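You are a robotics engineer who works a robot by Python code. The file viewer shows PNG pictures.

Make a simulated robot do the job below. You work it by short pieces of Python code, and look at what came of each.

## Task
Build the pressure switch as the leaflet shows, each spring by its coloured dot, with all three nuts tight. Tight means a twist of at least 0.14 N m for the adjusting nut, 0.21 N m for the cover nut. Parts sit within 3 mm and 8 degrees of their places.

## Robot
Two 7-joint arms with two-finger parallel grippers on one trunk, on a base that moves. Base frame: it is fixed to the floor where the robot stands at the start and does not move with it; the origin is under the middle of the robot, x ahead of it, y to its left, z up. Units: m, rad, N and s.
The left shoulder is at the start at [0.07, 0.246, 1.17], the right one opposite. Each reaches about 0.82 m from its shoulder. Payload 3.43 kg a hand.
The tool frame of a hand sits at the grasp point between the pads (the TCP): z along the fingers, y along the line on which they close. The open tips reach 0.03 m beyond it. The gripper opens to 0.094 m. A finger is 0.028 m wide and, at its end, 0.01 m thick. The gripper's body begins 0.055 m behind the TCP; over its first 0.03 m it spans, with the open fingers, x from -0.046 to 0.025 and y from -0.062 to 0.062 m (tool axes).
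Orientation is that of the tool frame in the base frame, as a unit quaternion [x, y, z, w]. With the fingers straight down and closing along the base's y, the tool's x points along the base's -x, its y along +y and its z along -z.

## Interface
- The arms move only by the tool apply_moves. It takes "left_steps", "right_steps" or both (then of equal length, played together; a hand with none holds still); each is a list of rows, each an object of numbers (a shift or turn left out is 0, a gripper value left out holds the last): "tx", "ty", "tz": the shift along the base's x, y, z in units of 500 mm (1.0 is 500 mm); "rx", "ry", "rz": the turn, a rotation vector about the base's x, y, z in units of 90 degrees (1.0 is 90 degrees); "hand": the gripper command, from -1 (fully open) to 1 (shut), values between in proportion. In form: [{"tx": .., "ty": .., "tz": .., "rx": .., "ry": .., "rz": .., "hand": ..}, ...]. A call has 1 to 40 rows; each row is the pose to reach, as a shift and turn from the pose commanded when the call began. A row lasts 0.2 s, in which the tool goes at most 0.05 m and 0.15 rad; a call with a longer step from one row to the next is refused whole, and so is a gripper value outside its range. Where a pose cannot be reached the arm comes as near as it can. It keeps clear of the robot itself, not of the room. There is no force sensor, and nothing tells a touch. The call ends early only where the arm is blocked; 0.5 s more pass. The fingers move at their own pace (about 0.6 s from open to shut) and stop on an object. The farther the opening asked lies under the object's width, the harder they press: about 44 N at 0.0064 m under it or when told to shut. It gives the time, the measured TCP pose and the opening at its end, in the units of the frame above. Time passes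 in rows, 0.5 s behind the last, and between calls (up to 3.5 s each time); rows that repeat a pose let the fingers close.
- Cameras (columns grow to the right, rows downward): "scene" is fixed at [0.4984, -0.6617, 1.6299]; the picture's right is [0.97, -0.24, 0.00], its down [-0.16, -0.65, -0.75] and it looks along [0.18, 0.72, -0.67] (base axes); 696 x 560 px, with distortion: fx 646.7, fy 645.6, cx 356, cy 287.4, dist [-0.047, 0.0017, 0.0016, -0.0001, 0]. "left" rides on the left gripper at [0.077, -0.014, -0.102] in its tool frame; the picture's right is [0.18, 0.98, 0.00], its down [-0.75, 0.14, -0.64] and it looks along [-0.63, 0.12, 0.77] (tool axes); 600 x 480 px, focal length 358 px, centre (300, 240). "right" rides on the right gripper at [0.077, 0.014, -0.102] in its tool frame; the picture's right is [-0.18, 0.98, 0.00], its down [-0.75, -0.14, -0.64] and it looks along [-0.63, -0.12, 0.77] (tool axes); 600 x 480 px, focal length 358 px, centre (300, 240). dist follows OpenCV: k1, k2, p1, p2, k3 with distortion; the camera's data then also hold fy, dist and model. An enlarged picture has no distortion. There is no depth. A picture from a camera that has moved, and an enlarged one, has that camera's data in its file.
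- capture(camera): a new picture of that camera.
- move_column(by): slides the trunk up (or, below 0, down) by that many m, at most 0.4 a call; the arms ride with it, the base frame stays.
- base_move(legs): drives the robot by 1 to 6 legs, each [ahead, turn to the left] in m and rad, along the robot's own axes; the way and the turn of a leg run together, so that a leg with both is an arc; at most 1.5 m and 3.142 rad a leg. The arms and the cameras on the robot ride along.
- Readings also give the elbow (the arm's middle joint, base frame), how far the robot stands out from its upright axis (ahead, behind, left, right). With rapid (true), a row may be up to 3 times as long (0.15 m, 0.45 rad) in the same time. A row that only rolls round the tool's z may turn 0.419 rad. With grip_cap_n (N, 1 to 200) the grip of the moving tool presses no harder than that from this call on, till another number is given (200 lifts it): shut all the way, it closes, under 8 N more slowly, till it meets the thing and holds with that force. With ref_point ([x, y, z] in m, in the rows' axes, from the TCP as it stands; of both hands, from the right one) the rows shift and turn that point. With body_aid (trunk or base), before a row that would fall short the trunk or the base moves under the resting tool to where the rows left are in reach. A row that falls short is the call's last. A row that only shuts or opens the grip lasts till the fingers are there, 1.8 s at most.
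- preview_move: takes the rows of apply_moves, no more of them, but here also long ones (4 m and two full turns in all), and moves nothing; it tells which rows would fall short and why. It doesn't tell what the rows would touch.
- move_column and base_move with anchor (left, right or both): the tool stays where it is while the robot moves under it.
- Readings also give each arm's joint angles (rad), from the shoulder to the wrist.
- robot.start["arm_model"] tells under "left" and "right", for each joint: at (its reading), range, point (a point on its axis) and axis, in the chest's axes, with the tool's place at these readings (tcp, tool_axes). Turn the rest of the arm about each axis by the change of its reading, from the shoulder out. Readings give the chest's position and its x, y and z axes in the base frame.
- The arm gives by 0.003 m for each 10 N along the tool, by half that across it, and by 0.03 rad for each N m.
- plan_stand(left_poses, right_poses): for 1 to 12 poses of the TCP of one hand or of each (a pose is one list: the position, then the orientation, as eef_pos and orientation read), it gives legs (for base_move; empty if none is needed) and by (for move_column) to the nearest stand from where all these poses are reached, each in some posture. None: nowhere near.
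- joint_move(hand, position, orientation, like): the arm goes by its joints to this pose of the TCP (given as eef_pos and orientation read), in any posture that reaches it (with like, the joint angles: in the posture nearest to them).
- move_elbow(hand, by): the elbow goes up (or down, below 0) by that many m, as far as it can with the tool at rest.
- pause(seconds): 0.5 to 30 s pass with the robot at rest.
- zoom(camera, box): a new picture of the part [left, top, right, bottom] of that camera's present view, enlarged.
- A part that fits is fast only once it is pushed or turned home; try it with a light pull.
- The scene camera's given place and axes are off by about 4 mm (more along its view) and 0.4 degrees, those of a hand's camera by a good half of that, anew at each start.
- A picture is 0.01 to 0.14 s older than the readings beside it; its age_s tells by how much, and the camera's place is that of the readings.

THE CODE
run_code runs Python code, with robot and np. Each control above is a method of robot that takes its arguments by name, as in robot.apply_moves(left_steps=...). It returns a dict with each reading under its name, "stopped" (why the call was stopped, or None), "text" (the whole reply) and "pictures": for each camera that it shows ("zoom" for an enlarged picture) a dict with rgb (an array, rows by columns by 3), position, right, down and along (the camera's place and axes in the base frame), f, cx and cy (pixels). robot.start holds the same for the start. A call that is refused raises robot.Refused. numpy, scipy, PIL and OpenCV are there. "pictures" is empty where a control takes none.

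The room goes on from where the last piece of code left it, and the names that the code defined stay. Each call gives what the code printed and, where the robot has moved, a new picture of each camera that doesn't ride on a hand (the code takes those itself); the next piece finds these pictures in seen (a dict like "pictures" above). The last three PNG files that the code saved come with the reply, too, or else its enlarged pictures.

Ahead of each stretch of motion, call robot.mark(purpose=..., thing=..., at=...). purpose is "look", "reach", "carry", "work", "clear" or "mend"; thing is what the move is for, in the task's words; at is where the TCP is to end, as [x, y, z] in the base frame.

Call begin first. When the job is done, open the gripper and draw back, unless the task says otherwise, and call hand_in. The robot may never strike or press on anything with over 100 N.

Request:
begin()

```text
The code runs in /workdir/runs/start0.
time: 0.0
left_eef_pos: [0.4459, 0.3806, 1.2134]
left_orientation: [0.0, 1.0, 0.001, 0.0]
left_opening: 0.094
left_joint angles: [2.96, -0.093, -0.459, 1.676, 0.646, -1.607, 0.0]
left_elbow: [0.1481, 0.2336, 1.4499]
right_eef_pos: [0.3499, -0.0825, 1.1884]
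right_orientation: [0.001, 1.0, -0.001, 0.0]
right_opening: 0.0942
right_joint angles: [2.538, 0.625, 1.241, 2.018, 1.789, 1.848, -2.485]
right_elbow: [0.2224, -0.3959, 1.3715]
trunk travel left (down, up): [-0.75, 0.09]
robot x, y, heading: [0.0005, -0.0009, 0.004]
stands out: [0.492, 0.272, 0.443, 0.463]
chest position: [-0.0009, -0.0005, 1.1702]
chest axes: [[1.0, 0.0, -0.0001], [0.0, 1.0, 0.0], [0.0001, 0.0, 1.0]]
at 0 s; pictures: scene
```

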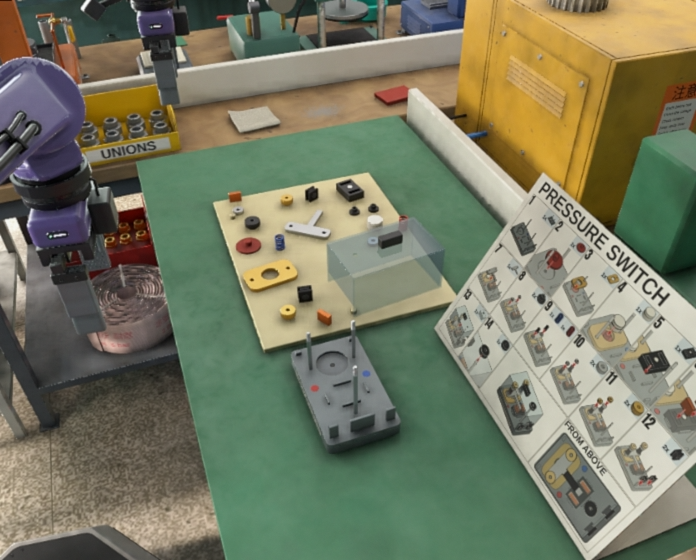

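```python
import PIL.Image as I
def sv(p,n):
    I.fromarray(p['rgb']).save(n)
print(robot.start.keys())
print(robot.start['arm_model'])
r=robot.zoom(camera='scene',box=[430,160,696,560]); sv(r['pictures']['zoom'],'z1.png'); print(r['text'])
r=robot.zoom(camera='scene',box=[200,160,470,360]); sv(r['pictures']['zoom'],'z2.png')
r=robot.zoom(camera='scene',box=[270,310,430,460]); sv(r['pictures']['zoom'],'z3.png')
print({k:v for k,v in r['pictures']['zoom'].items() if k!='rgb'}, r['pictures']['zoom']['rgb'].shape)
```

```text
dict_keys(['stopped', 'text', 'time', 'left_eef_pos', 'left_orientation', 'left_opening', 'left_joint angles', 'left_elbow', 'right_eef_pos', 'right_orientation', 'right_opening', 'right_joint angles', 'right_elbow', 'trunk travel left (down, up)', 'robot x, y, heading', 'stands out', 'chest position', 'chest axes', 'pictures', 'arm_model'])
{'left': {'at': [2.96008, -0.09215, -0.4592, 1.67482, 0.6449, -1.60745, 0.00052], 'range': [[-1.15192, 2.96706], [-0.40143, 2.56563], [-2.56563, 2.56563], [0.03491, 2.51327], [-2.86234, 2.86234], [-2.86234, 2.86234], [-3.00197, 3.00197]], 'point': [[0.0699, 0.177, 0.0001], [0.0699, 0.2462, 0.0001], [0.0855, 0.2382, 0.0852], [0.1483, 0.2327, 0.2801], [0.2489, 0.2793, 0.2848], [0.4458, 0.3813, 0.2341], [0.4458, 0.3813, 0.1791]], 'axis': [[0.0, -1.0, 0.0], [-0.9836, 0.0, 0.1804], [-0.1797, 0.0921, -0.9794], [-0.4211, 0.8926, 0.1612], [-0.8656, -0.4486, 0.2225], [-0.0005, -0.8659, 0.5003], [-0.0003, 0.0001, 1.0]], 'slides': [False, False, False, False, False, False, False], 'tcp': [0.4459, 0.3813, 0.0441], 'tool_axes': [[-1.0, 0.0, -0.0003], [0.0, 1.0, -0.0001], [0.0003, -0.0001, -1.0]]}, 'right': {'at': [2.53771, 0.62465, 1.24041, 2.01725, 1.78879, 1.84848, -2.4857], 'range': [[-1.15192, 2.96706], [-0.40143, 2.56563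], [-2.56563, 2.56563], [0.03491, 2.51327], [-2.86234, 2.86234], [-2.86234, 2.86234], [-3.00197, 3.00197]], 'point': [[0.0699, -0.1771, 0.0001], [0.0699, -0.2463, 0.0001], [0.1099, -0.2971, 0.0581], [0.2205, -0.3929, 0.2014], [0.275, -0.2976, 0.2181], [0.349, -0.0828, 0.2082], [0.3491, -0.0827, 0.1532]], 'axis': [[0.0, -1.0, 0.0], [0.8232, 0.0, -0.5678], [0.4606, -0.5848, 0.6677], [-0.671, 0.2631, 0.6933], [0.3253, 0.9446, -0.0436], [-0.5263, 0.6877, -0.5002], [0.001, 0.0008, -1.0]], 'slides': [False, False, False, False, False, False, False], 'tcp': [0.3492, -0.0826, 0.0182], 'tool_axes': [[-1.0, 0.0019, -0.001], [0.0019, 1.0, 0.0008], [0.001, 0.0008, -1.0]]}}
1.38 times; it has an f, cx and cy of its own
{'position': array([ 0.4984, -0.6617,  1.6299]), 'right': array([ 0.9713, -0.2378,  0.    ]), 'down': array([-0.1583, -0.6467, -0.7461]), 'along': array([ 0.1774,  0.7247, -0.6658]), 'f': 2409.4, 'cx': 370.2, 'cy': -84.3, 'age_s': 0.09} (562, 696, 3)
at 0 s; pictures: z1.png, z2.png, z3.png
```

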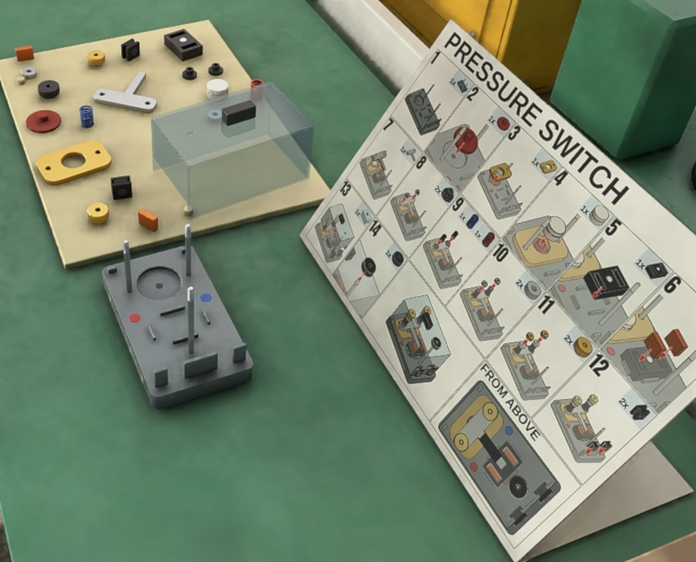

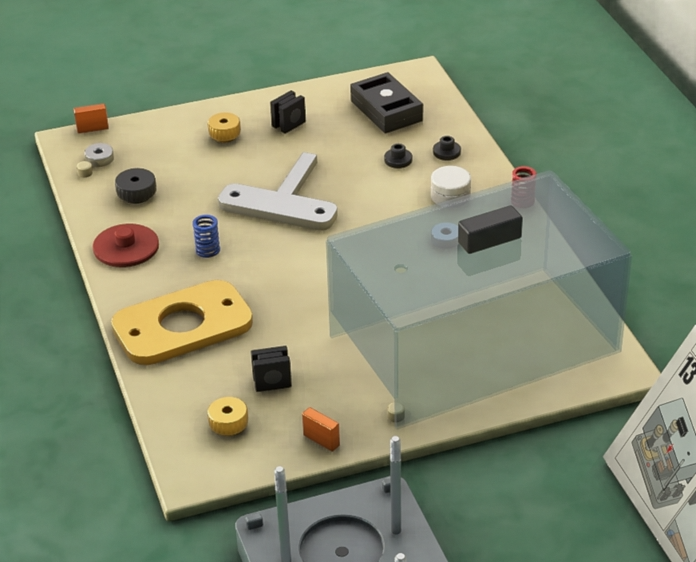

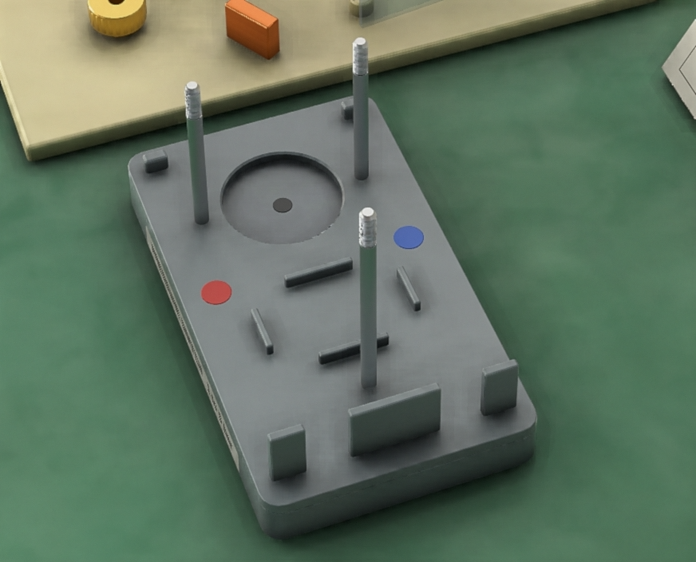

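```python
import cv2
S=robot.start['pictures']['scene']
print({k:v for k,v in S.items() if k!='rgb'})
def zoom(cam,box):
    r=robot.zoom(camera=cam,box=[int(b) for b in box]); return r['pictures']['zoom']
# mosaic in undistorted scene plane at 6x
def mosaic(cam,box,step=100,sc=6,size=(116,93)):
    pics=[]
    W,H=(696,560) if cam=='scene' else (600,480)
    xs=np.arange(box[0],box[2],size[0]-20); ys=np.arange(box[1],box[3],size[1]-20)
    for y in ys:
        for x in xs:
            x0=min(x,W-size[0]); y0=min(y,H-size[1])
            pics.append(zoom(cam,[x0,y0,x0+size[0],y0+size[1]]))
    return pics
LP=mosaic('scene',[430,170,696,560])
print(len(LP), LP[0]['f'], LP[0]['rgb'].shape, LP[0]['along'])
```

```text
{'position': array([ 0.4984, -0.6617,  1.6299]), 'right': array([ 0.9713, -0.2378,  0.    ]), 'down': array([-0.1583, -0.6467, -0.7461]), 'along': array([ 0.1774,  0.7247, -0.6658]), 'f': 646.7, 'cx': 356.0, 'cy': 287.4, 'fy': 645.6, 'dist': array([-0.047 ,  0.0017,  0.0016, -0.0001,  0.    ]), 'model': 'radial', 'age_s': 0.09}
18 3840.1 (562, 696, 3) [ 0.1774  0.7247 -0.6658]
at 0 s; pictures: 020_zoom.png, 021_zoom.png, 022_zoom.png
```

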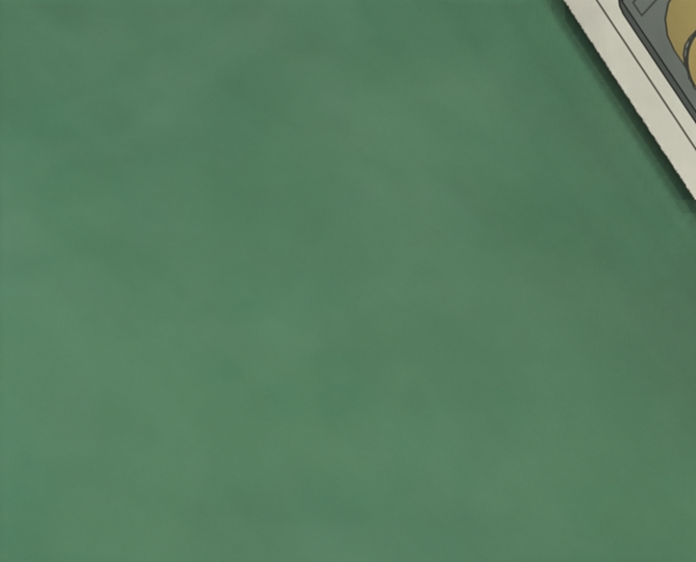

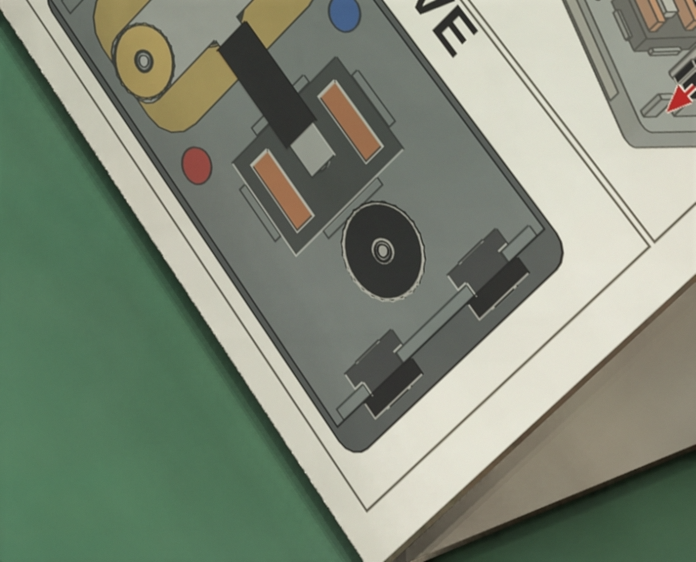

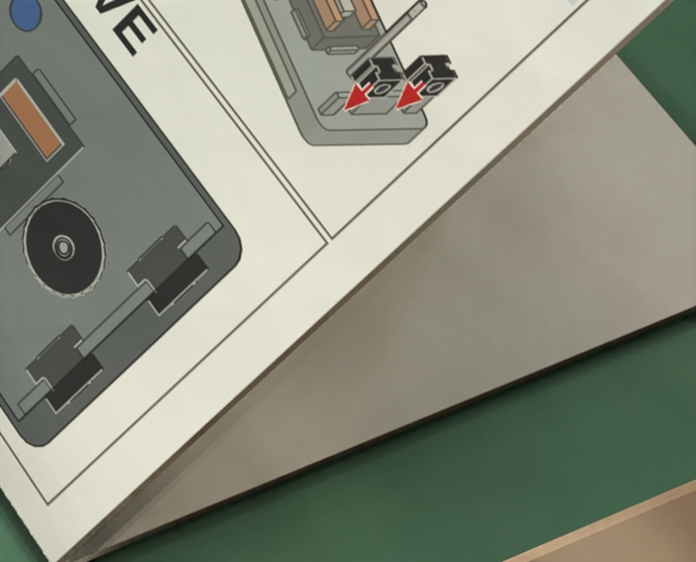

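```python
def Rm(p): return np.array([p['right'],p['down'],p['along']],float)
def proj(p,X):
    X=np.atleast_2d(X)-p['position']; c=X@Rm(p).T
    x=c[:,0]/c[:,2]; y=c[:,1]/c[:,2]
    if 'dist' in p and p.get('dist') is not None:
        k1,k2,p1,p2,k3=p['dist']; r2=x*x+y*y; k=1+k1*r2+k2*r2**2+k3*r2**3
        x,y=x*k+2*p1*x*y+p2*(r2+2*x*x), y*k+p1*(r2+2*y*y)+2*p2*x*y
    return np.stack([p['f']*x+p['cx'],p.get('fy',p['f'])*y+p['cy']],1)
def ray(p,u,v):
    x=(u-p['cx'])/p['f']; y=(v-p['cy'])/p.get('fy',p['f'])
    if 'dist' in p and p.get('dist') is not None:
        x,y=cv2.undistortPoints(np.array([[[x,y]]],float),np.eye(3),np.array(p['dist'],float))[0,0]
    d=np.array([x,y,1.])@Rm(p); return d/np.linalg.norm(d)
def onz(p,u,v,z):
    d=ray(p,u,v); o=np.array(p['position']); return o+d*(z-o[2])/d[2]
# big mosaic in normalised plane
def big(pics,x0,x1,y0,y1,F):
    W=int((x1-x0)*F);H=int((y1-y0)*F)
    acc=np.zeros((H,W,3));w=np.zeros((H,W))
    for p in pics:
        s=F/p['f']
        M=np.array([[s,0,(-p['cx']/p['f']-x0)*F],[0,s,(-p['cy']/p['f']-y0)*F]])
        im=cv2.warpAffine(p['rgb'].astype(np.float32),M,(W,H),flags=cv2.INTER_CUBIC)
        m=np.zeros(p['rgb'].shape[:2],np.float32);m[3:-3,3:-3]=1
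        m=cv2.warpAffine(m,M,(W,H))
        acc+=im*m[...,None];w+=m
    return np.clip(acc/np.maximum(w,1e-6)[...,None],0,255).astype(np.uint8)
B=big(LP,0.1,0.56,-0.2,0.46,3840)
I.fromarray(B).resize((B.shape[1]//2,B.shape[0]//2)).save('b.png'); print(B.shape)
```

```text
(2534, 1766, 3)
at 0 s; pictures: b.png
```

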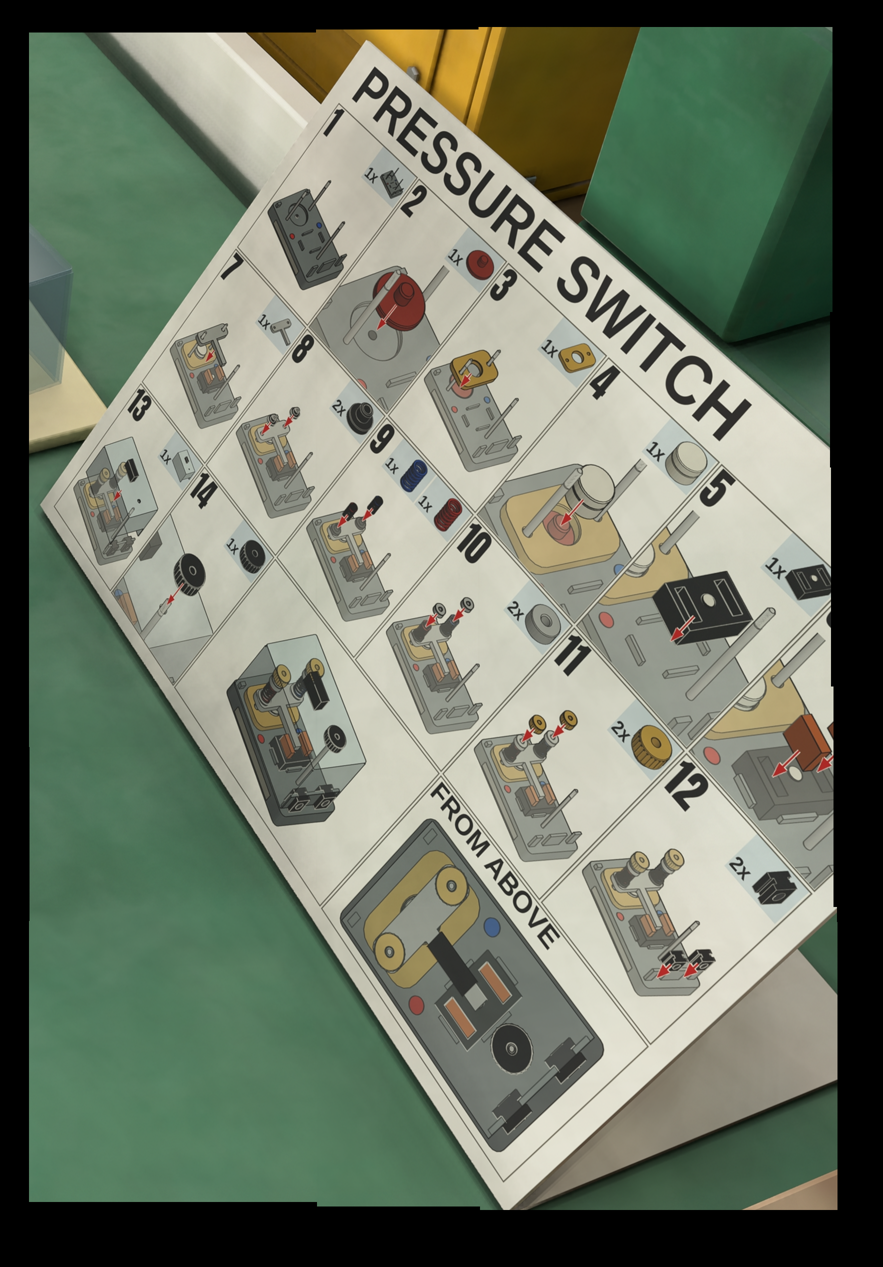

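```python
src=np.float32([[366,40],[1095,675],[510,1215],[41,508]])*2
dst=np.float32([[0,0],[2400,0],[2400,1500],[0,1500]])
Hh=cv2.getPerspectiveTransform(src,dst)
L=cv2.warpPerspective(B,Hh,(2400,1500),flags=cv2.INTER_CUBIC)
I.fromarray(L[100:620,0:1250]).save('l1.png')
I.fromarray(L[100:1050,1150:2400]).save('l2.png')
I.fromarray(L[560:1500,0:1250]).save('l3.png')
```

```text
at 0 s; pictures: l1.png, l2.png, l3.png
```

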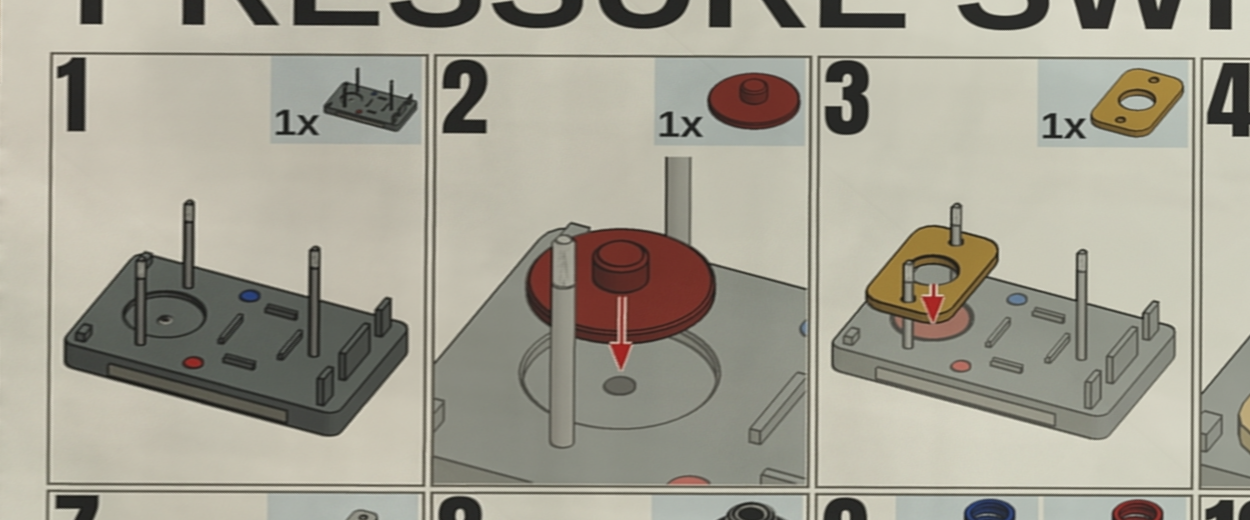

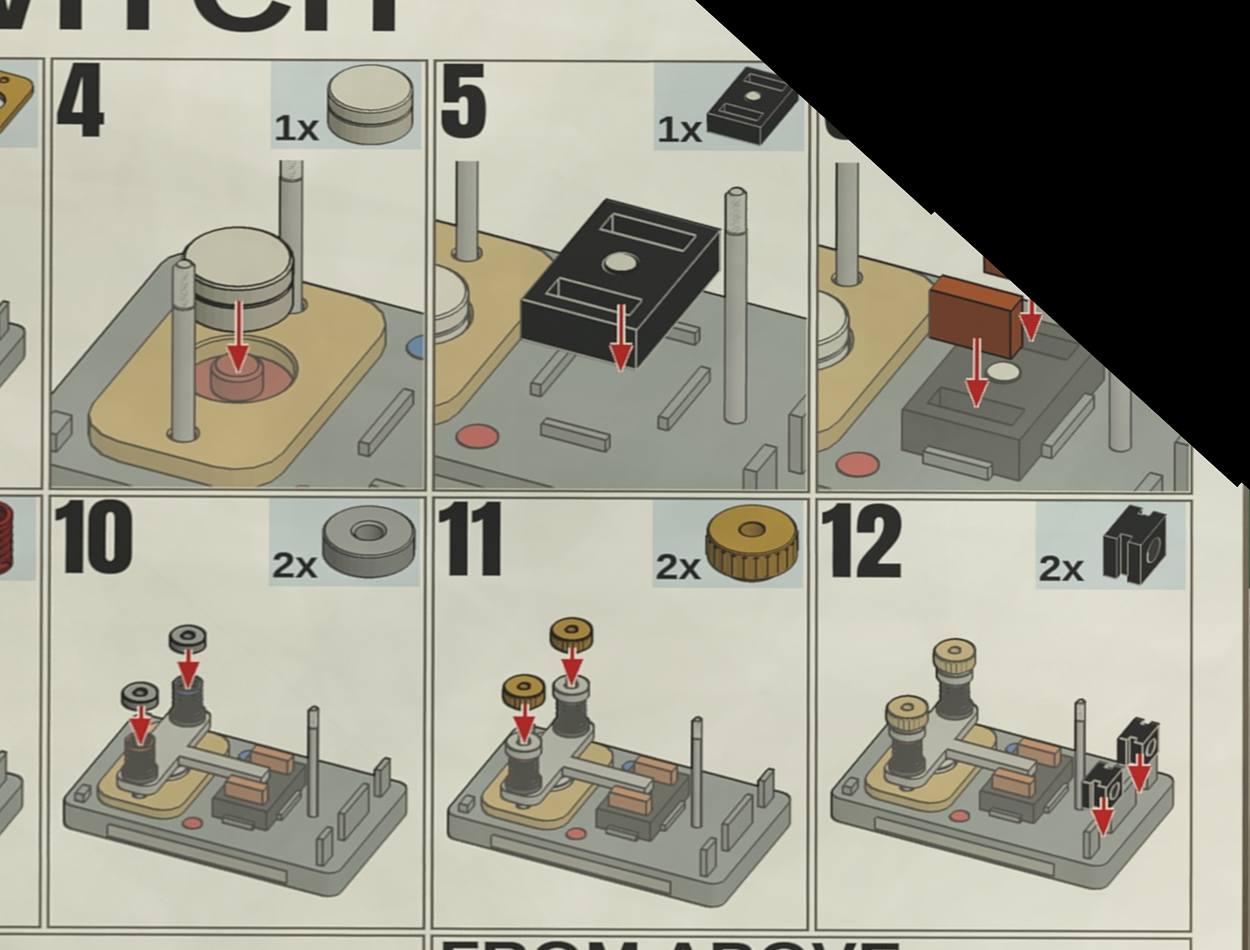

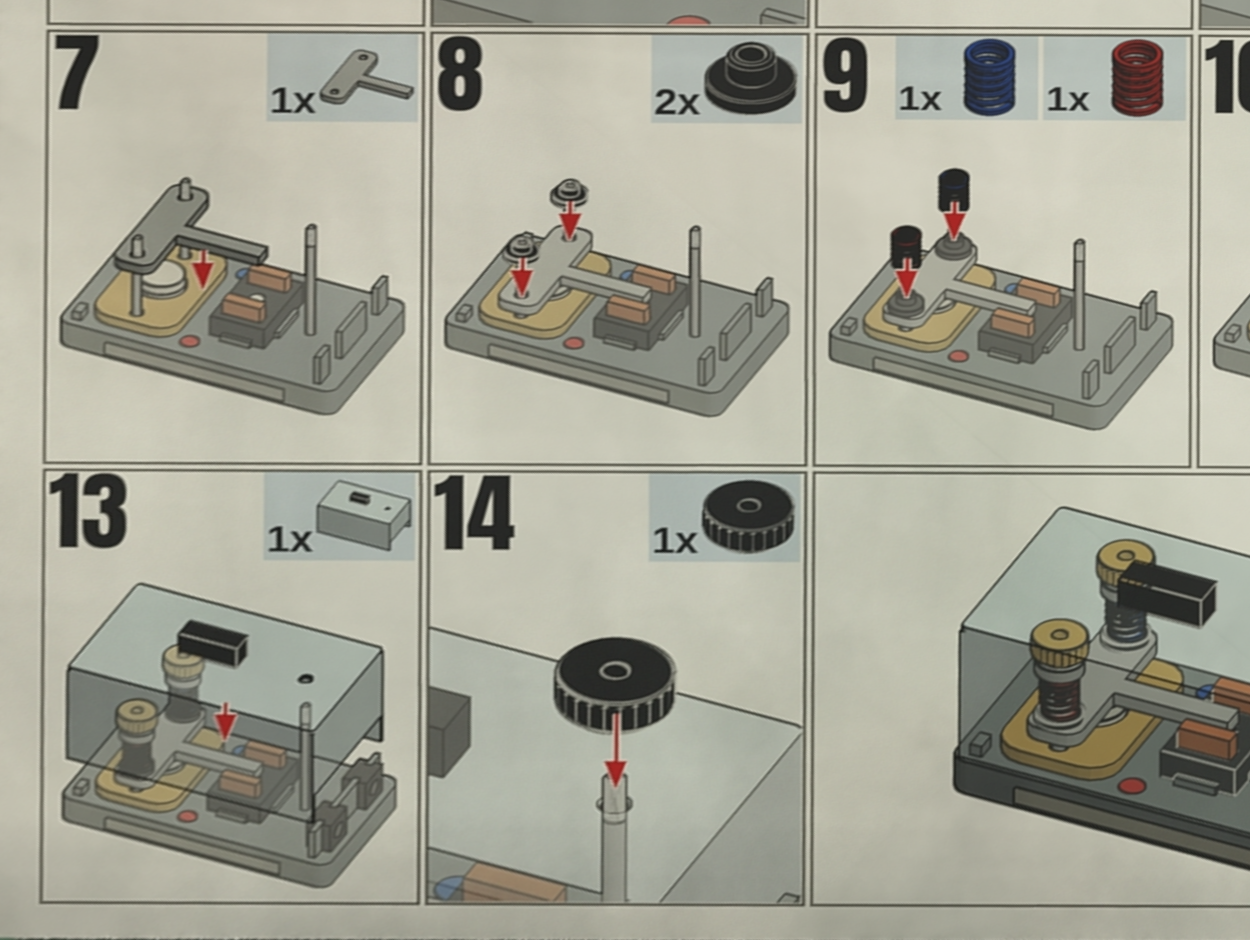

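```python
I.fromarray(L[1020:1500,800:2400]).save('l1.png')
TP=mosaic('scene',[200,160,470,470])
B2=big(TP,-0.25,0.18,-0.21,0.28,3840)
I.fromarray(B2[:1200]).save('t1.png')
a=robot.capture(camera='left')['pictures']['left']; b=robot.capture(camera='right')['pictures']['right']
I.fromarray(np.hstack([a['rgb'],b['rgb']])).save('h.png')
for p in (a,b): print({k:v for k,v in p.items() if k!='rgb'})
```

```text
{'position': array([0.3692, 0.368 , 1.3173]), 'right': array([-1.830e-01,  9.831e-01, -1.000e-04]), 'down': array([0.7543, 0.1405, 0.6414]), 'along': array([ 0.6306,  0.1174, -0.7672]), 'f': 358.0, 'cx': 300.0, 'cy': 240.0, 'age_s': 0.016}
{'position': array([ 0.2738, -0.0685,  1.2893]), 'right': array([ 1.861e-01,  9.826e-01, -5.000e-04]), 'down': array([ 0.7531, -0.1423,  0.6423]), 'along': array([ 0.631 , -0.1198, -0.7665]), 'f': 358.0, 'cx': 300.0, 'cy': 240.0, 'age_s': 0.024}
at 0 s; pictures: l1.png, t1.png, h.png
```

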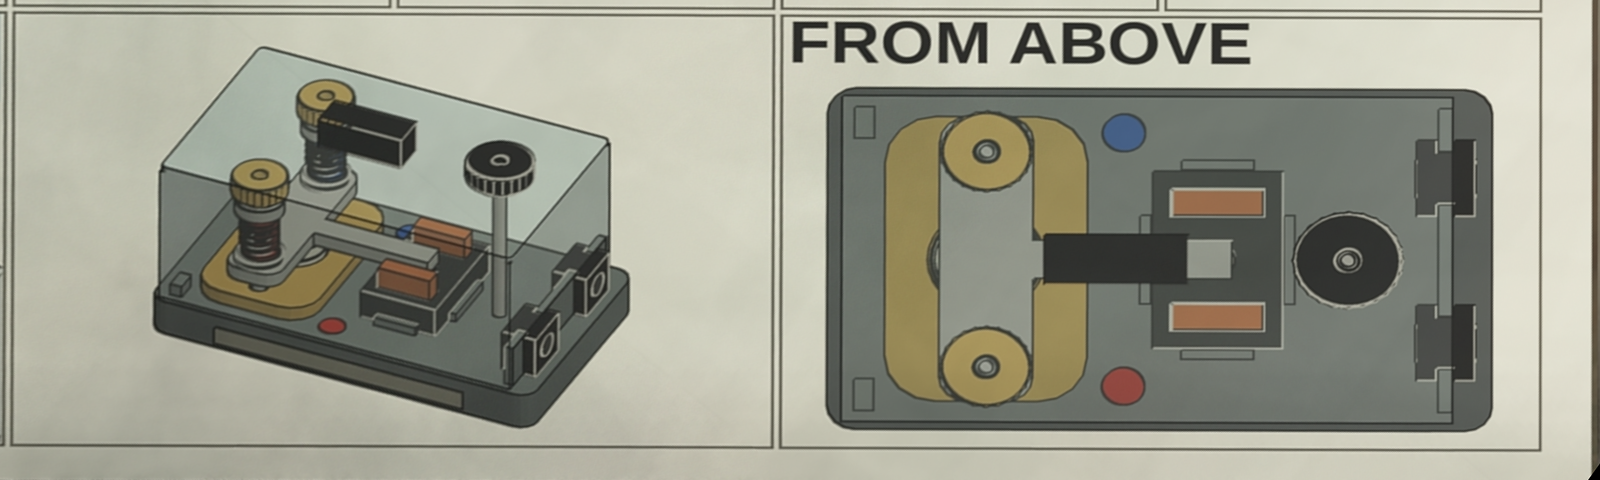

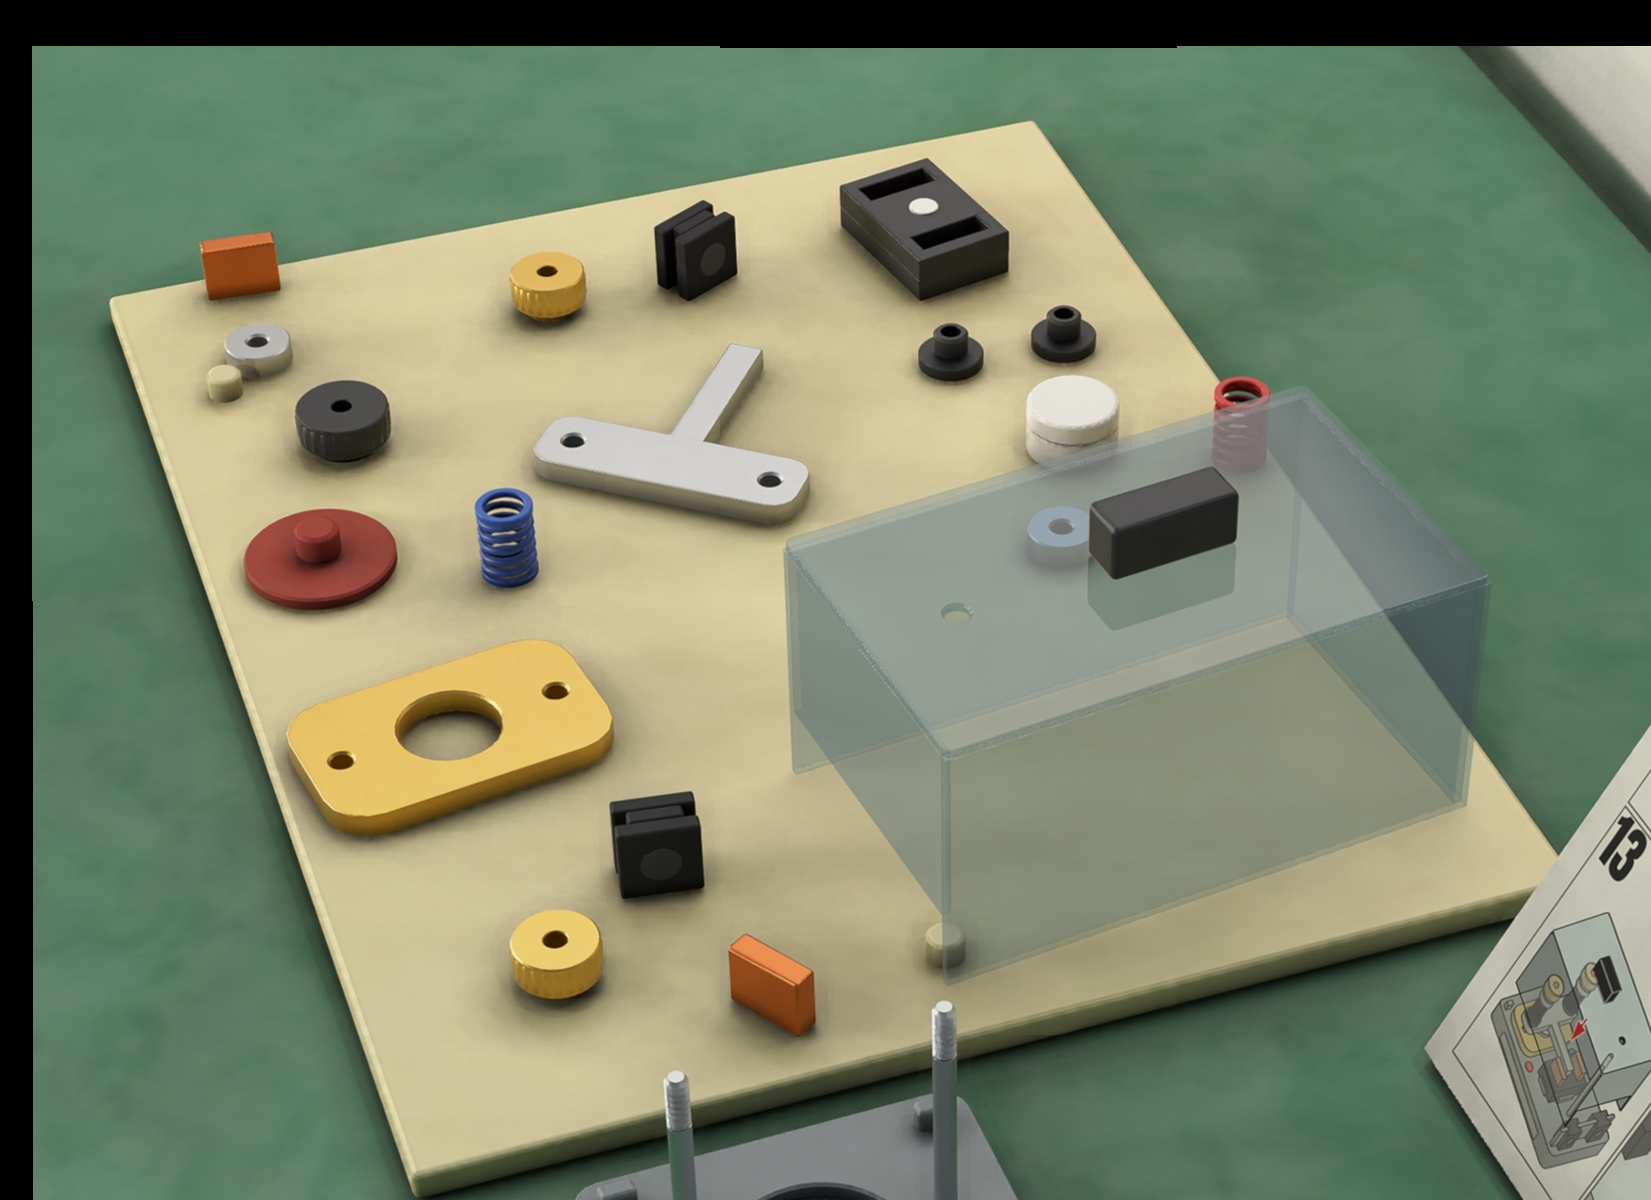

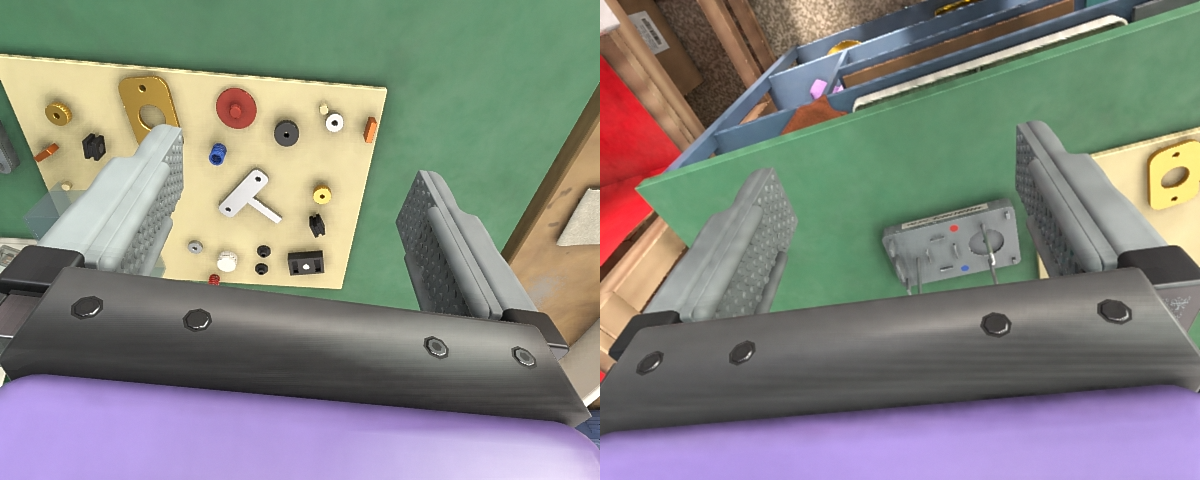

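```python
L0=a;R0=b
zl1=zoom('left',[10,40,230,216]); sv(zl1,'a.png')
zl2=zoom('left',[170,70,420,300]); sv(zl2,'b.png')
zr1=zoom('right',[275,185,435,305]); sv(zr1,'c.png')
for p in (zl1,zl2,zr1): print(p['rgb'].shape,p['f'],p['cx'],p['cy'])
```

```text
(480, 600, 3) 976.4 790.9 545.5
(480, 600, 3) 747.2 310.4 354.8
(480, 600, 3) 1342.6 93.8 221.2
at 0 s; pictures: a.png, b.png, c.png
```

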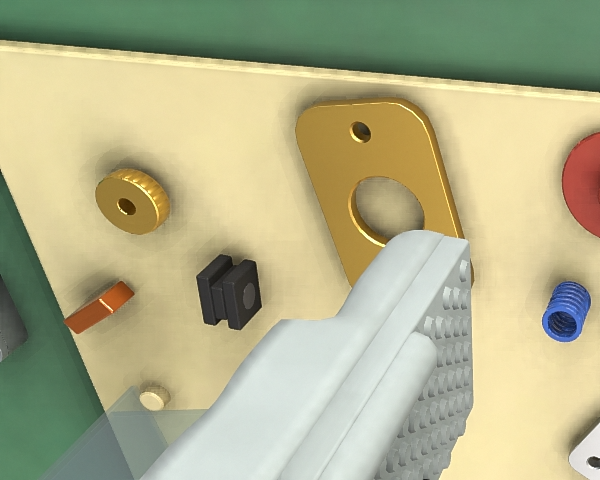

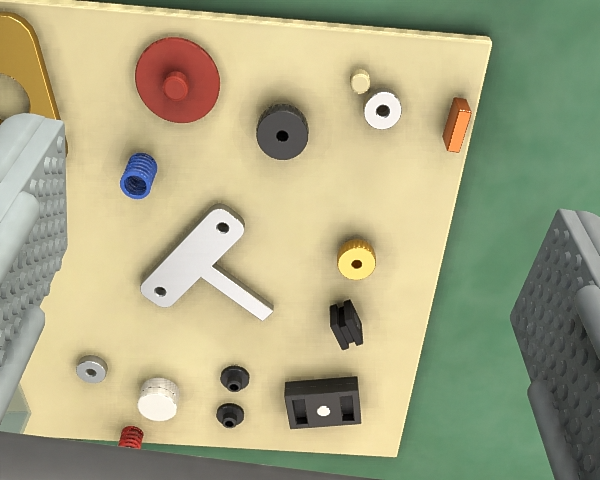

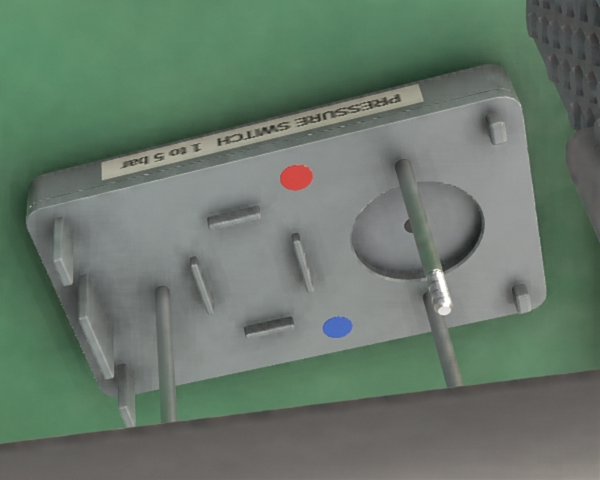

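```python
SB={k:S[k] for k in ('position','right','down','along')}; SB.update(f=3840.,cx=0.25*3840,cy=0.21*3840,rgb=B2)
def tri(*obs):
    A=np.zeros((3,3));bb=np.zeros(3);rs=[]
    for p,u,v in obs:
        d=ray(p,u,v);P=np.eye(3)-np.outer(d,d);A+=P;bb+=P@p['position'];rs.append((P,p['position']))
    X=np.linalg.solve(A,bb)
    return X,[round(float(np.linalg.norm(P@(X-o)))*1000,1) for P,o in rs]
np.set_printoptions(precision=4,suppress=True,linewidth=160)
pts={'nutA':((547,271),zl2,(356.5,264)),'blknut':((341,406),zl2,(282,136)),'washA':((257,341),zl2,(382.5,110.5)),
'dia top':((317,527),zl2,(175,86)),'blue':((504,502),zl2,(136,183)),'T1':((572,440),zl2,(222.5,227)),'T2':((769,480),zl2,(160,291)),
'swbtn':((923,206),zl2,(323,411)),'seat1':((950,331),zl2,(234,385)),'seat2':((1064,313),zl2,(229,421)),'pist':((1072,399),zl2,(158,403)),
'washB':((1061,526),zl2,(91,371)),'nutB':((555,939),zl1,(126,206)),'pl1':((341,760),zl1,(361,131)),'traycorner':((112,299),zl2,(491,39)),'tc2':((1033,123),zl2,(397,456)),'peg':((224,376),zl2,(360,81))}
for k,(s,p,uv) in pts.items(): print(k,*tri((SB,*s),(p,*uv)))
I.fromarray(B2[980:,450:1350]).save('a.png')
```

```text
nutA [0.6279 0.4467 0.893 ] [5.5, 5.5]
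blknut [0.5496 0.3841 0.8922] [4.8, 4.8]
washA [0.527  0.4405 0.8834] [4.7, 4.7]
dia top [0.5331 0.32   0.8919] [3.2, 3.2]
blue [0.5908 0.3023 0.9049] [3.5, 3.5]
T1 [0.6207 0.3559 0.8866] [4.8, 4.8]
T2 [0.6786 0.3186 0.8876] [4.9, 4.9]
swbtn [0.7606 0.4497 0.898 ] [5.8, 5.8]
seat1 [0.7527 0.3795 0.8926] [4.6, 4.6]
seat2 [0.7922 0.3802 0.8927] [4.3, 4.3]
pist [0.7795 0.3244 0.8972] [3.3, 3.3]
washB [0.7626 0.2716 0.8884] [4.3, 4.3]
nutB [0.5753 0.1122 0.896 ] [3.4, 3.4]
pl1 [0.5275 0.2123 0.8868] [3.5, 3.5]
traycorner [0.4802 0.4937 0.8719] [3.7, 3.7]
tc2 [0.8202 0.5261 0.8778] [6.3, 6.3]
peg [0.5136 0.4239 0.882 ] [4.0, 4.0]
at 0 s; pictures: a.png
```

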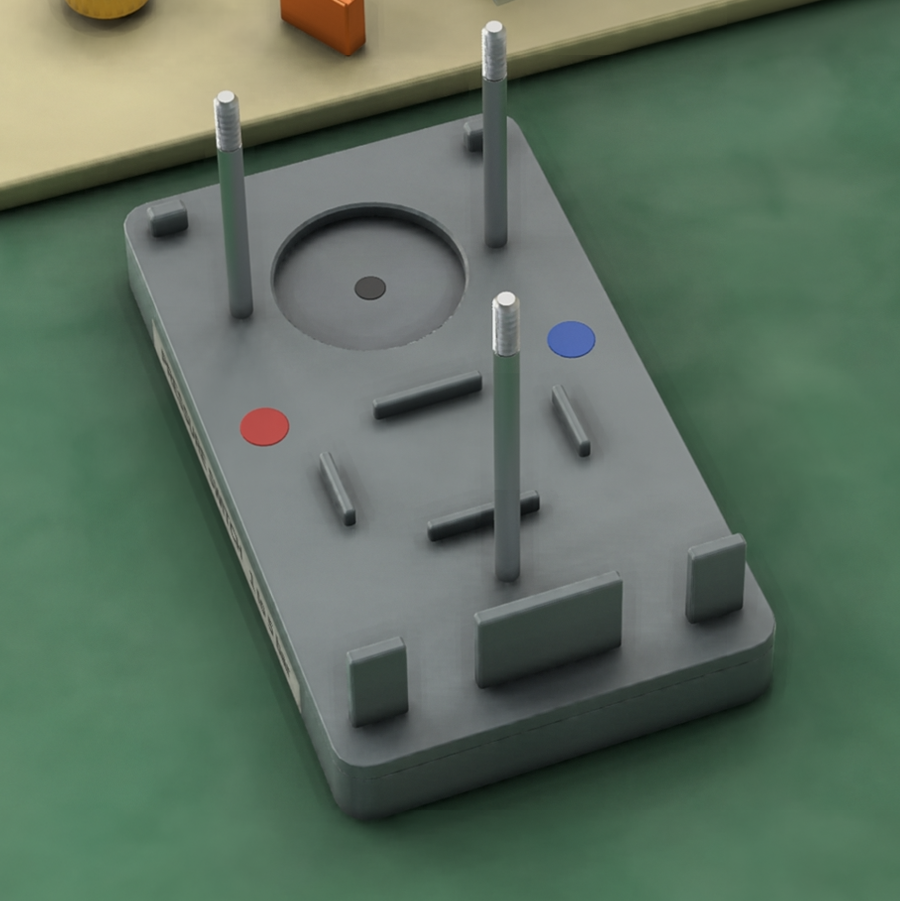

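```python
o=np.array([450,980])
bp={'red':((264,426),(296,177)),'blue':((571,339),(337,327)),'ctr':((370,288),(410,226)),'s1foot':((241,312),(403,164)),'s1top':((226,97),(444,309)),'s3foot':((508,575),(163,291)),'s2foot':((496,241),(431,297))}
for k,(s,uv) in bp.items(): print(k,*tri((SB,*(o+s)),(zr1,*uv)))
print(robot.start['text'])
for k in robot.start['pictures']: print(k)
print([m for m in dir(robot) if not m.startswith('_')])
```

```text
red [ 0.5871 -0.055   0.8934] [5.1, 5.1]
blue [ 0.6672 -0.0459  0.8941] [5.4, 5.4]
ctr [ 0.6223 -0.0138  0.8898] [5.2, 5.2]
s1foot [ 0.5888 -0.0158  0.8924] [5.6, 5.6]
s1top [ 0.5882 -0.0162  0.9707] [5.2, 5.2]
s3foot [ 0.635  -0.1127  0.8931] [5.5, 5.5]
s2foot [ 0.657  -0.0082  0.8937] [6.0, 6.0]
time: 0.0
left_eef_pos: [0.4459, 0.3806, 1.2134]
left_orientation: [0.0, 1.0, 0.001, 0.0]
left_opening: 0.094
left_joint angles: [2.96, -0.093, -0.459, 1.676, 0.646, -1.607, 0.0]
left_elbow: [0.1481, 0.2336, 1.4499]
right_eef_pos: [0.3499, -0.0825, 1.1884]
right_orientation: [0.001, 1.0, -0.001, 0.0]
right_opening: 0.0942
right_joint angles: [2.538, 0.625, 1.241, 2.018, 1.789, 1.848, -2.485]
right_elbow: [0.2224, -0.3959, 1.3715]
trunk travel left (down, up): [-0.75, 0.09]
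robot x, y, heading: [0.0005, -0.0009, 0.004]
stands out: [0.492, 0.272, 0.443, 0.463]
chest position: [-0.0009, -0.0005, 1.1702]
chest axes: [[1.0, 0.0, -0.0001], [0.0, 1.0, 0.0], [0.0001, 0.0, 1.0]]
scene
right
left
['Refused', 'start']
at 0 s; pictures: none, as the robot has not moved
```

```python
for uv in [(138,161),(225,558),(408,116)]: print('table',onz(S,*uv,0.868))
for uv in [(640,187),(1195,3)]: print('table R',onz(R0,uv[0]-600,uv[1],0.868))
for z in (0.2,0.3,0.4): print('robot base',z,onz(S,78,527,z),onz(S,145,558,z),onz(S,20,545,z))
sv(zoom('scene',[0,330,260,560]),'a.png')
sv(zoom('right',[0,0,300,240]),'b.png')
sv(zoom('right',[250,0,550,240]),'c.png')
from scipy.spatial.transform import Rotation as Rot
def Q(yaw_deg):
    return (Rot.from_euler('z',yaw_deg,degrees=True)*Rot.from_quat([0,1,0,0])).as_quat().tolist()
P=[[0.80,0.38,0.9]+Q(0),[0.76,0.45,0.9]+Q(0),[0.83,0.32,0.9]+Q(0),[0.62,-0.06,0.9]+Q(0),[0.63,-0.15,0.92]+Q(0),[0.62,-0.06,1.05]+Q(0),[0.53,0.44,0.89]+Q(0)]
r=robot.plan_stand(left_poses=P); print(r['text'])
```

```text
table [0.3201 0.7099 0.868 ]
table [ 0.4301 -0.2734  0.868 ]
table [0.985  0.7716 0.868 ]
table R [ 0.4618 -0.4659  0.868 ]
table R [0.3748 0.2086 0.868 ]
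robot base 0.2 [0.0366 0.2227 0.2   ] [0.192  0.1089 0.2   ] [-0.094   0.2062  0.2   ]
robot base 0.3 [0.0689 0.1609 0.3   ] [0.2134 0.055  0.3   ] [-0.0526  0.1455  0.3   ]
robot base 0.4 [0.1012 0.099  0.4   ] [0.2349 0.0011 0.4   ] [-0.0111  0.0848  0.4   ]
legs: [[0.0, 1.107], [0.1677, 0.0], [0.0, -2.154]]
by: 0.0
at 0 s; pictures: scene, a.png, b.png, c.png
```

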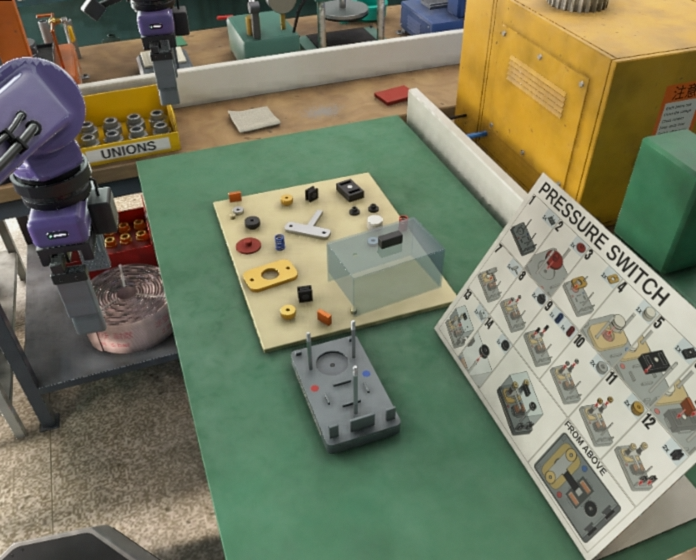

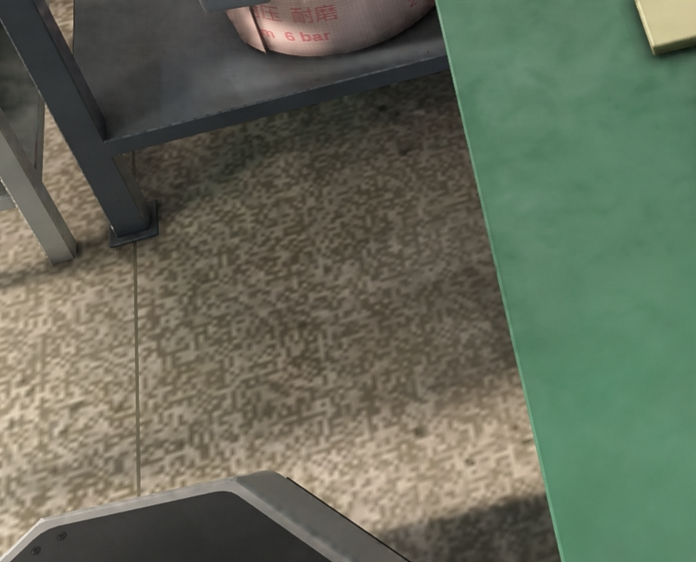

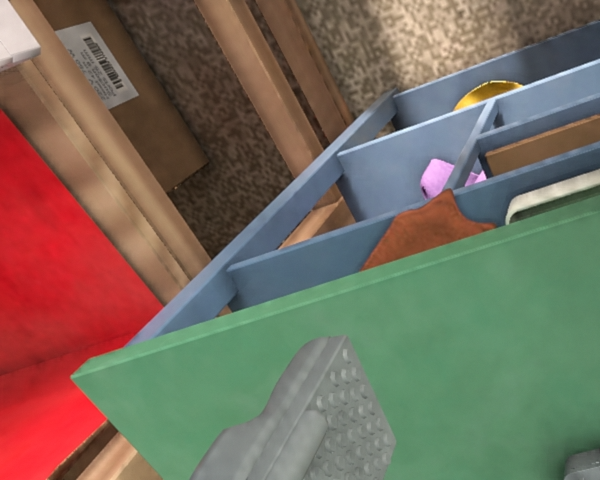

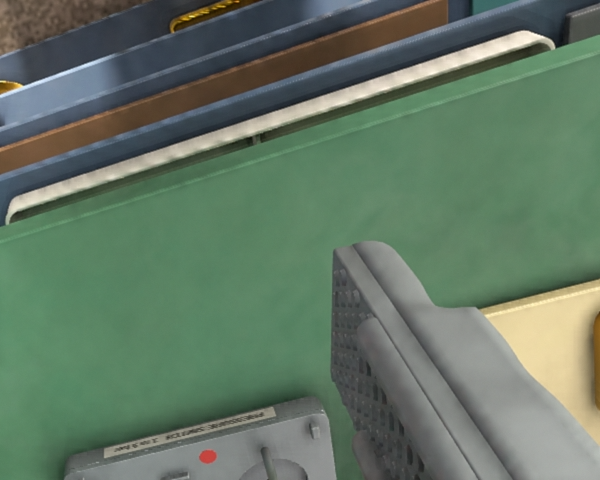

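```python
zb=zoom('right',[0,0,300,240])
e1=np.array([0.4618,-0.4659]);e2=np.array([0.3748,0.2086]);t=(e2-e1)/np.linalg.norm(e2-e1);n=np.array([t[1],-t[0]])
print('normal',n,'edge dist',n@e1)
for z in (0,0.05,0.1):
    for uv in [(397,92),(598,20)]:
        X=onz(zb,*uv,z);print(z,X,n@X[:2],t@X[:2])
print('t of table corner',t@e1)
# vertical corner edge of the cabinet
d1=ray(zb,390,92);d2=ray(zb,128,347);print(d1,d2, d1[:2]/np.linalg.norm(d1[:2]),d2[:2]/np.linalg.norm(d2[:2]))
for z in (0.80,0.83,0.85): X=onz(zb,128,347,z);print(z,X,n@X[:2],t@X[:2])
za=zoom('scene',[0,470,170,560]);sv(za,'a.png')
AM=robot.start['arm_model']
def fk(side,q):
    m=AM[side];R=np.eye(3);p=np.zeros(3)
    pts=[]
    for i in range(7):
        a=np.array(m['axis'][i]);a=a/np.linalg.norm(a);c=np.array(m['point'][i])
        pts.append(R@c+p)
        Ri=Rot.from_rotvec(a*(q[i]-m['at'][i])).as_matrix()
        p=R@(c-Ri@c)+p;R=R@Ri
    return R@np.array(m['tcp'])+p,R@np.array(m['tool_axes']).T,pts
print(fk('left',robot.start['left_joint angles'])[:2])
```

```text
normal [0.9918 0.1279] edge dist 0.39840568899688106
0 [ 0.4707 -0.4402  0.    ] 0.4105370536512839 -0.49677277906049416
0 [ 0.4342 -0.1025  0.    ] 0.417539903986739 -0.15725111602187386
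0.05 [ 0.4631 -0.4258  0.05  ] 0.4048072209321002 -0.48150054587385926
0.05 [ 0.428  -0.1012  0.05  ] 0.41153849559333466 -0.15514578204560975
0.1 [ 0.4554 -0.4113  0.1   ] 0.39907738821291655 -0.4662283126872244
0.1 [ 0.4218 -0.0999  0.1   ] 0.40553708719993026 -0.15304044806934566
t of table corner -0.5211477304708527
[ 0.1434 -0.2817 -0.9487] [ 0.304  -0.6114 -0.7306] [ 0.4536 -0.8912] [ 0.4452 -0.8954]
0.8 [ 0.4774 -0.478   0.8   ] 0.41234194147265024 -0.535131374581277
0.83 [ 0.4649 -0.4529  0.83  ] 0.4031724531637455 -0.5086342316952349
0.85 [ 0.4566 -0.4361  0.85  ] 0.39705946095780903 -0.4909694697712067
(array([0.4458, 0.3809, 0.0438]), array([[-1.    ,  0.0002,  0.    ],
       [ 0.0002,  1.    , -0.0007],
       [-0.    , -0.0007, -1.    ]]))
at 0 s; pictures: a.png
```

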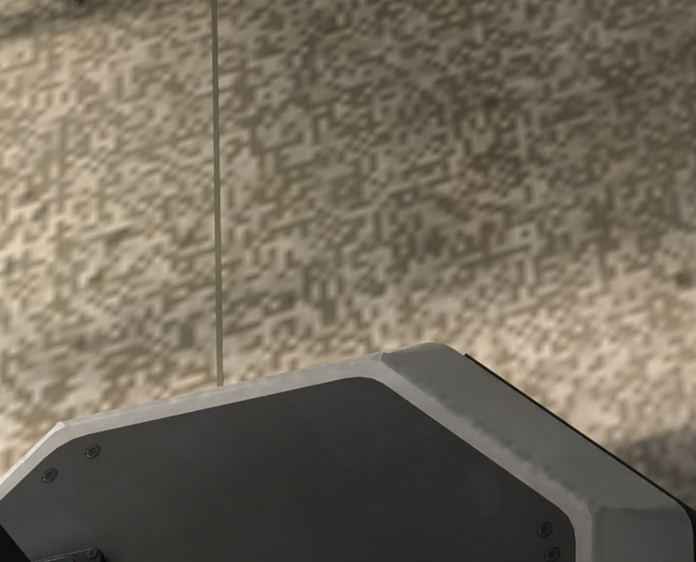

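```python
for z in (0.1,0.15,0.2,0.25,0.3):
    print(z,[onz(za,*uv,z)[:2].round(3).tolist() for uv in [(60,425),(380,352),(590,505),(590,560),(435,343),(465,355),(692,512),(692,560)]])
sv(zoom('scene',[100,490,216,560]),'a.png')
```

```text
0.1 [[-0.151, 0.275], [0.039, 0.278], [0.169, 0.145], [0.169, 0.111], [0.073, 0.276], [0.092, 0.263], [0.229, 0.126], [0.228, 0.096]]
0.15 [[-0.129, 0.244], [0.054, 0.247], [0.18, 0.118], [0.18, 0.085], [0.087, 0.245], [0.105, 0.232], [0.238, 0.1], [0.237, 0.071]]
0.2 [[-0.108, 0.214], [0.069, 0.216], [0.191, 0.092], [0.191, 0.06], [0.101, 0.214], [0.118, 0.202], [0.247, 0.074], [0.246, 0.047]]
0.25 [[-0.087, 0.183], [0.084, 0.185], [0.201, 0.066], [0.202, 0.035], [0.115, 0.184], [0.132, 0.172], [0.255, 0.049], [0.255, 0.022]]
0.3 [[-0.066, 0.152], [0.099, 0.155], [0.212, 0.039], [0.212, 0.01], [0.129, 0.153], [0.145, 0.142], [0.264, 0.023], [0.264, -0.003]]
at 0 s; pictures: a.png
```

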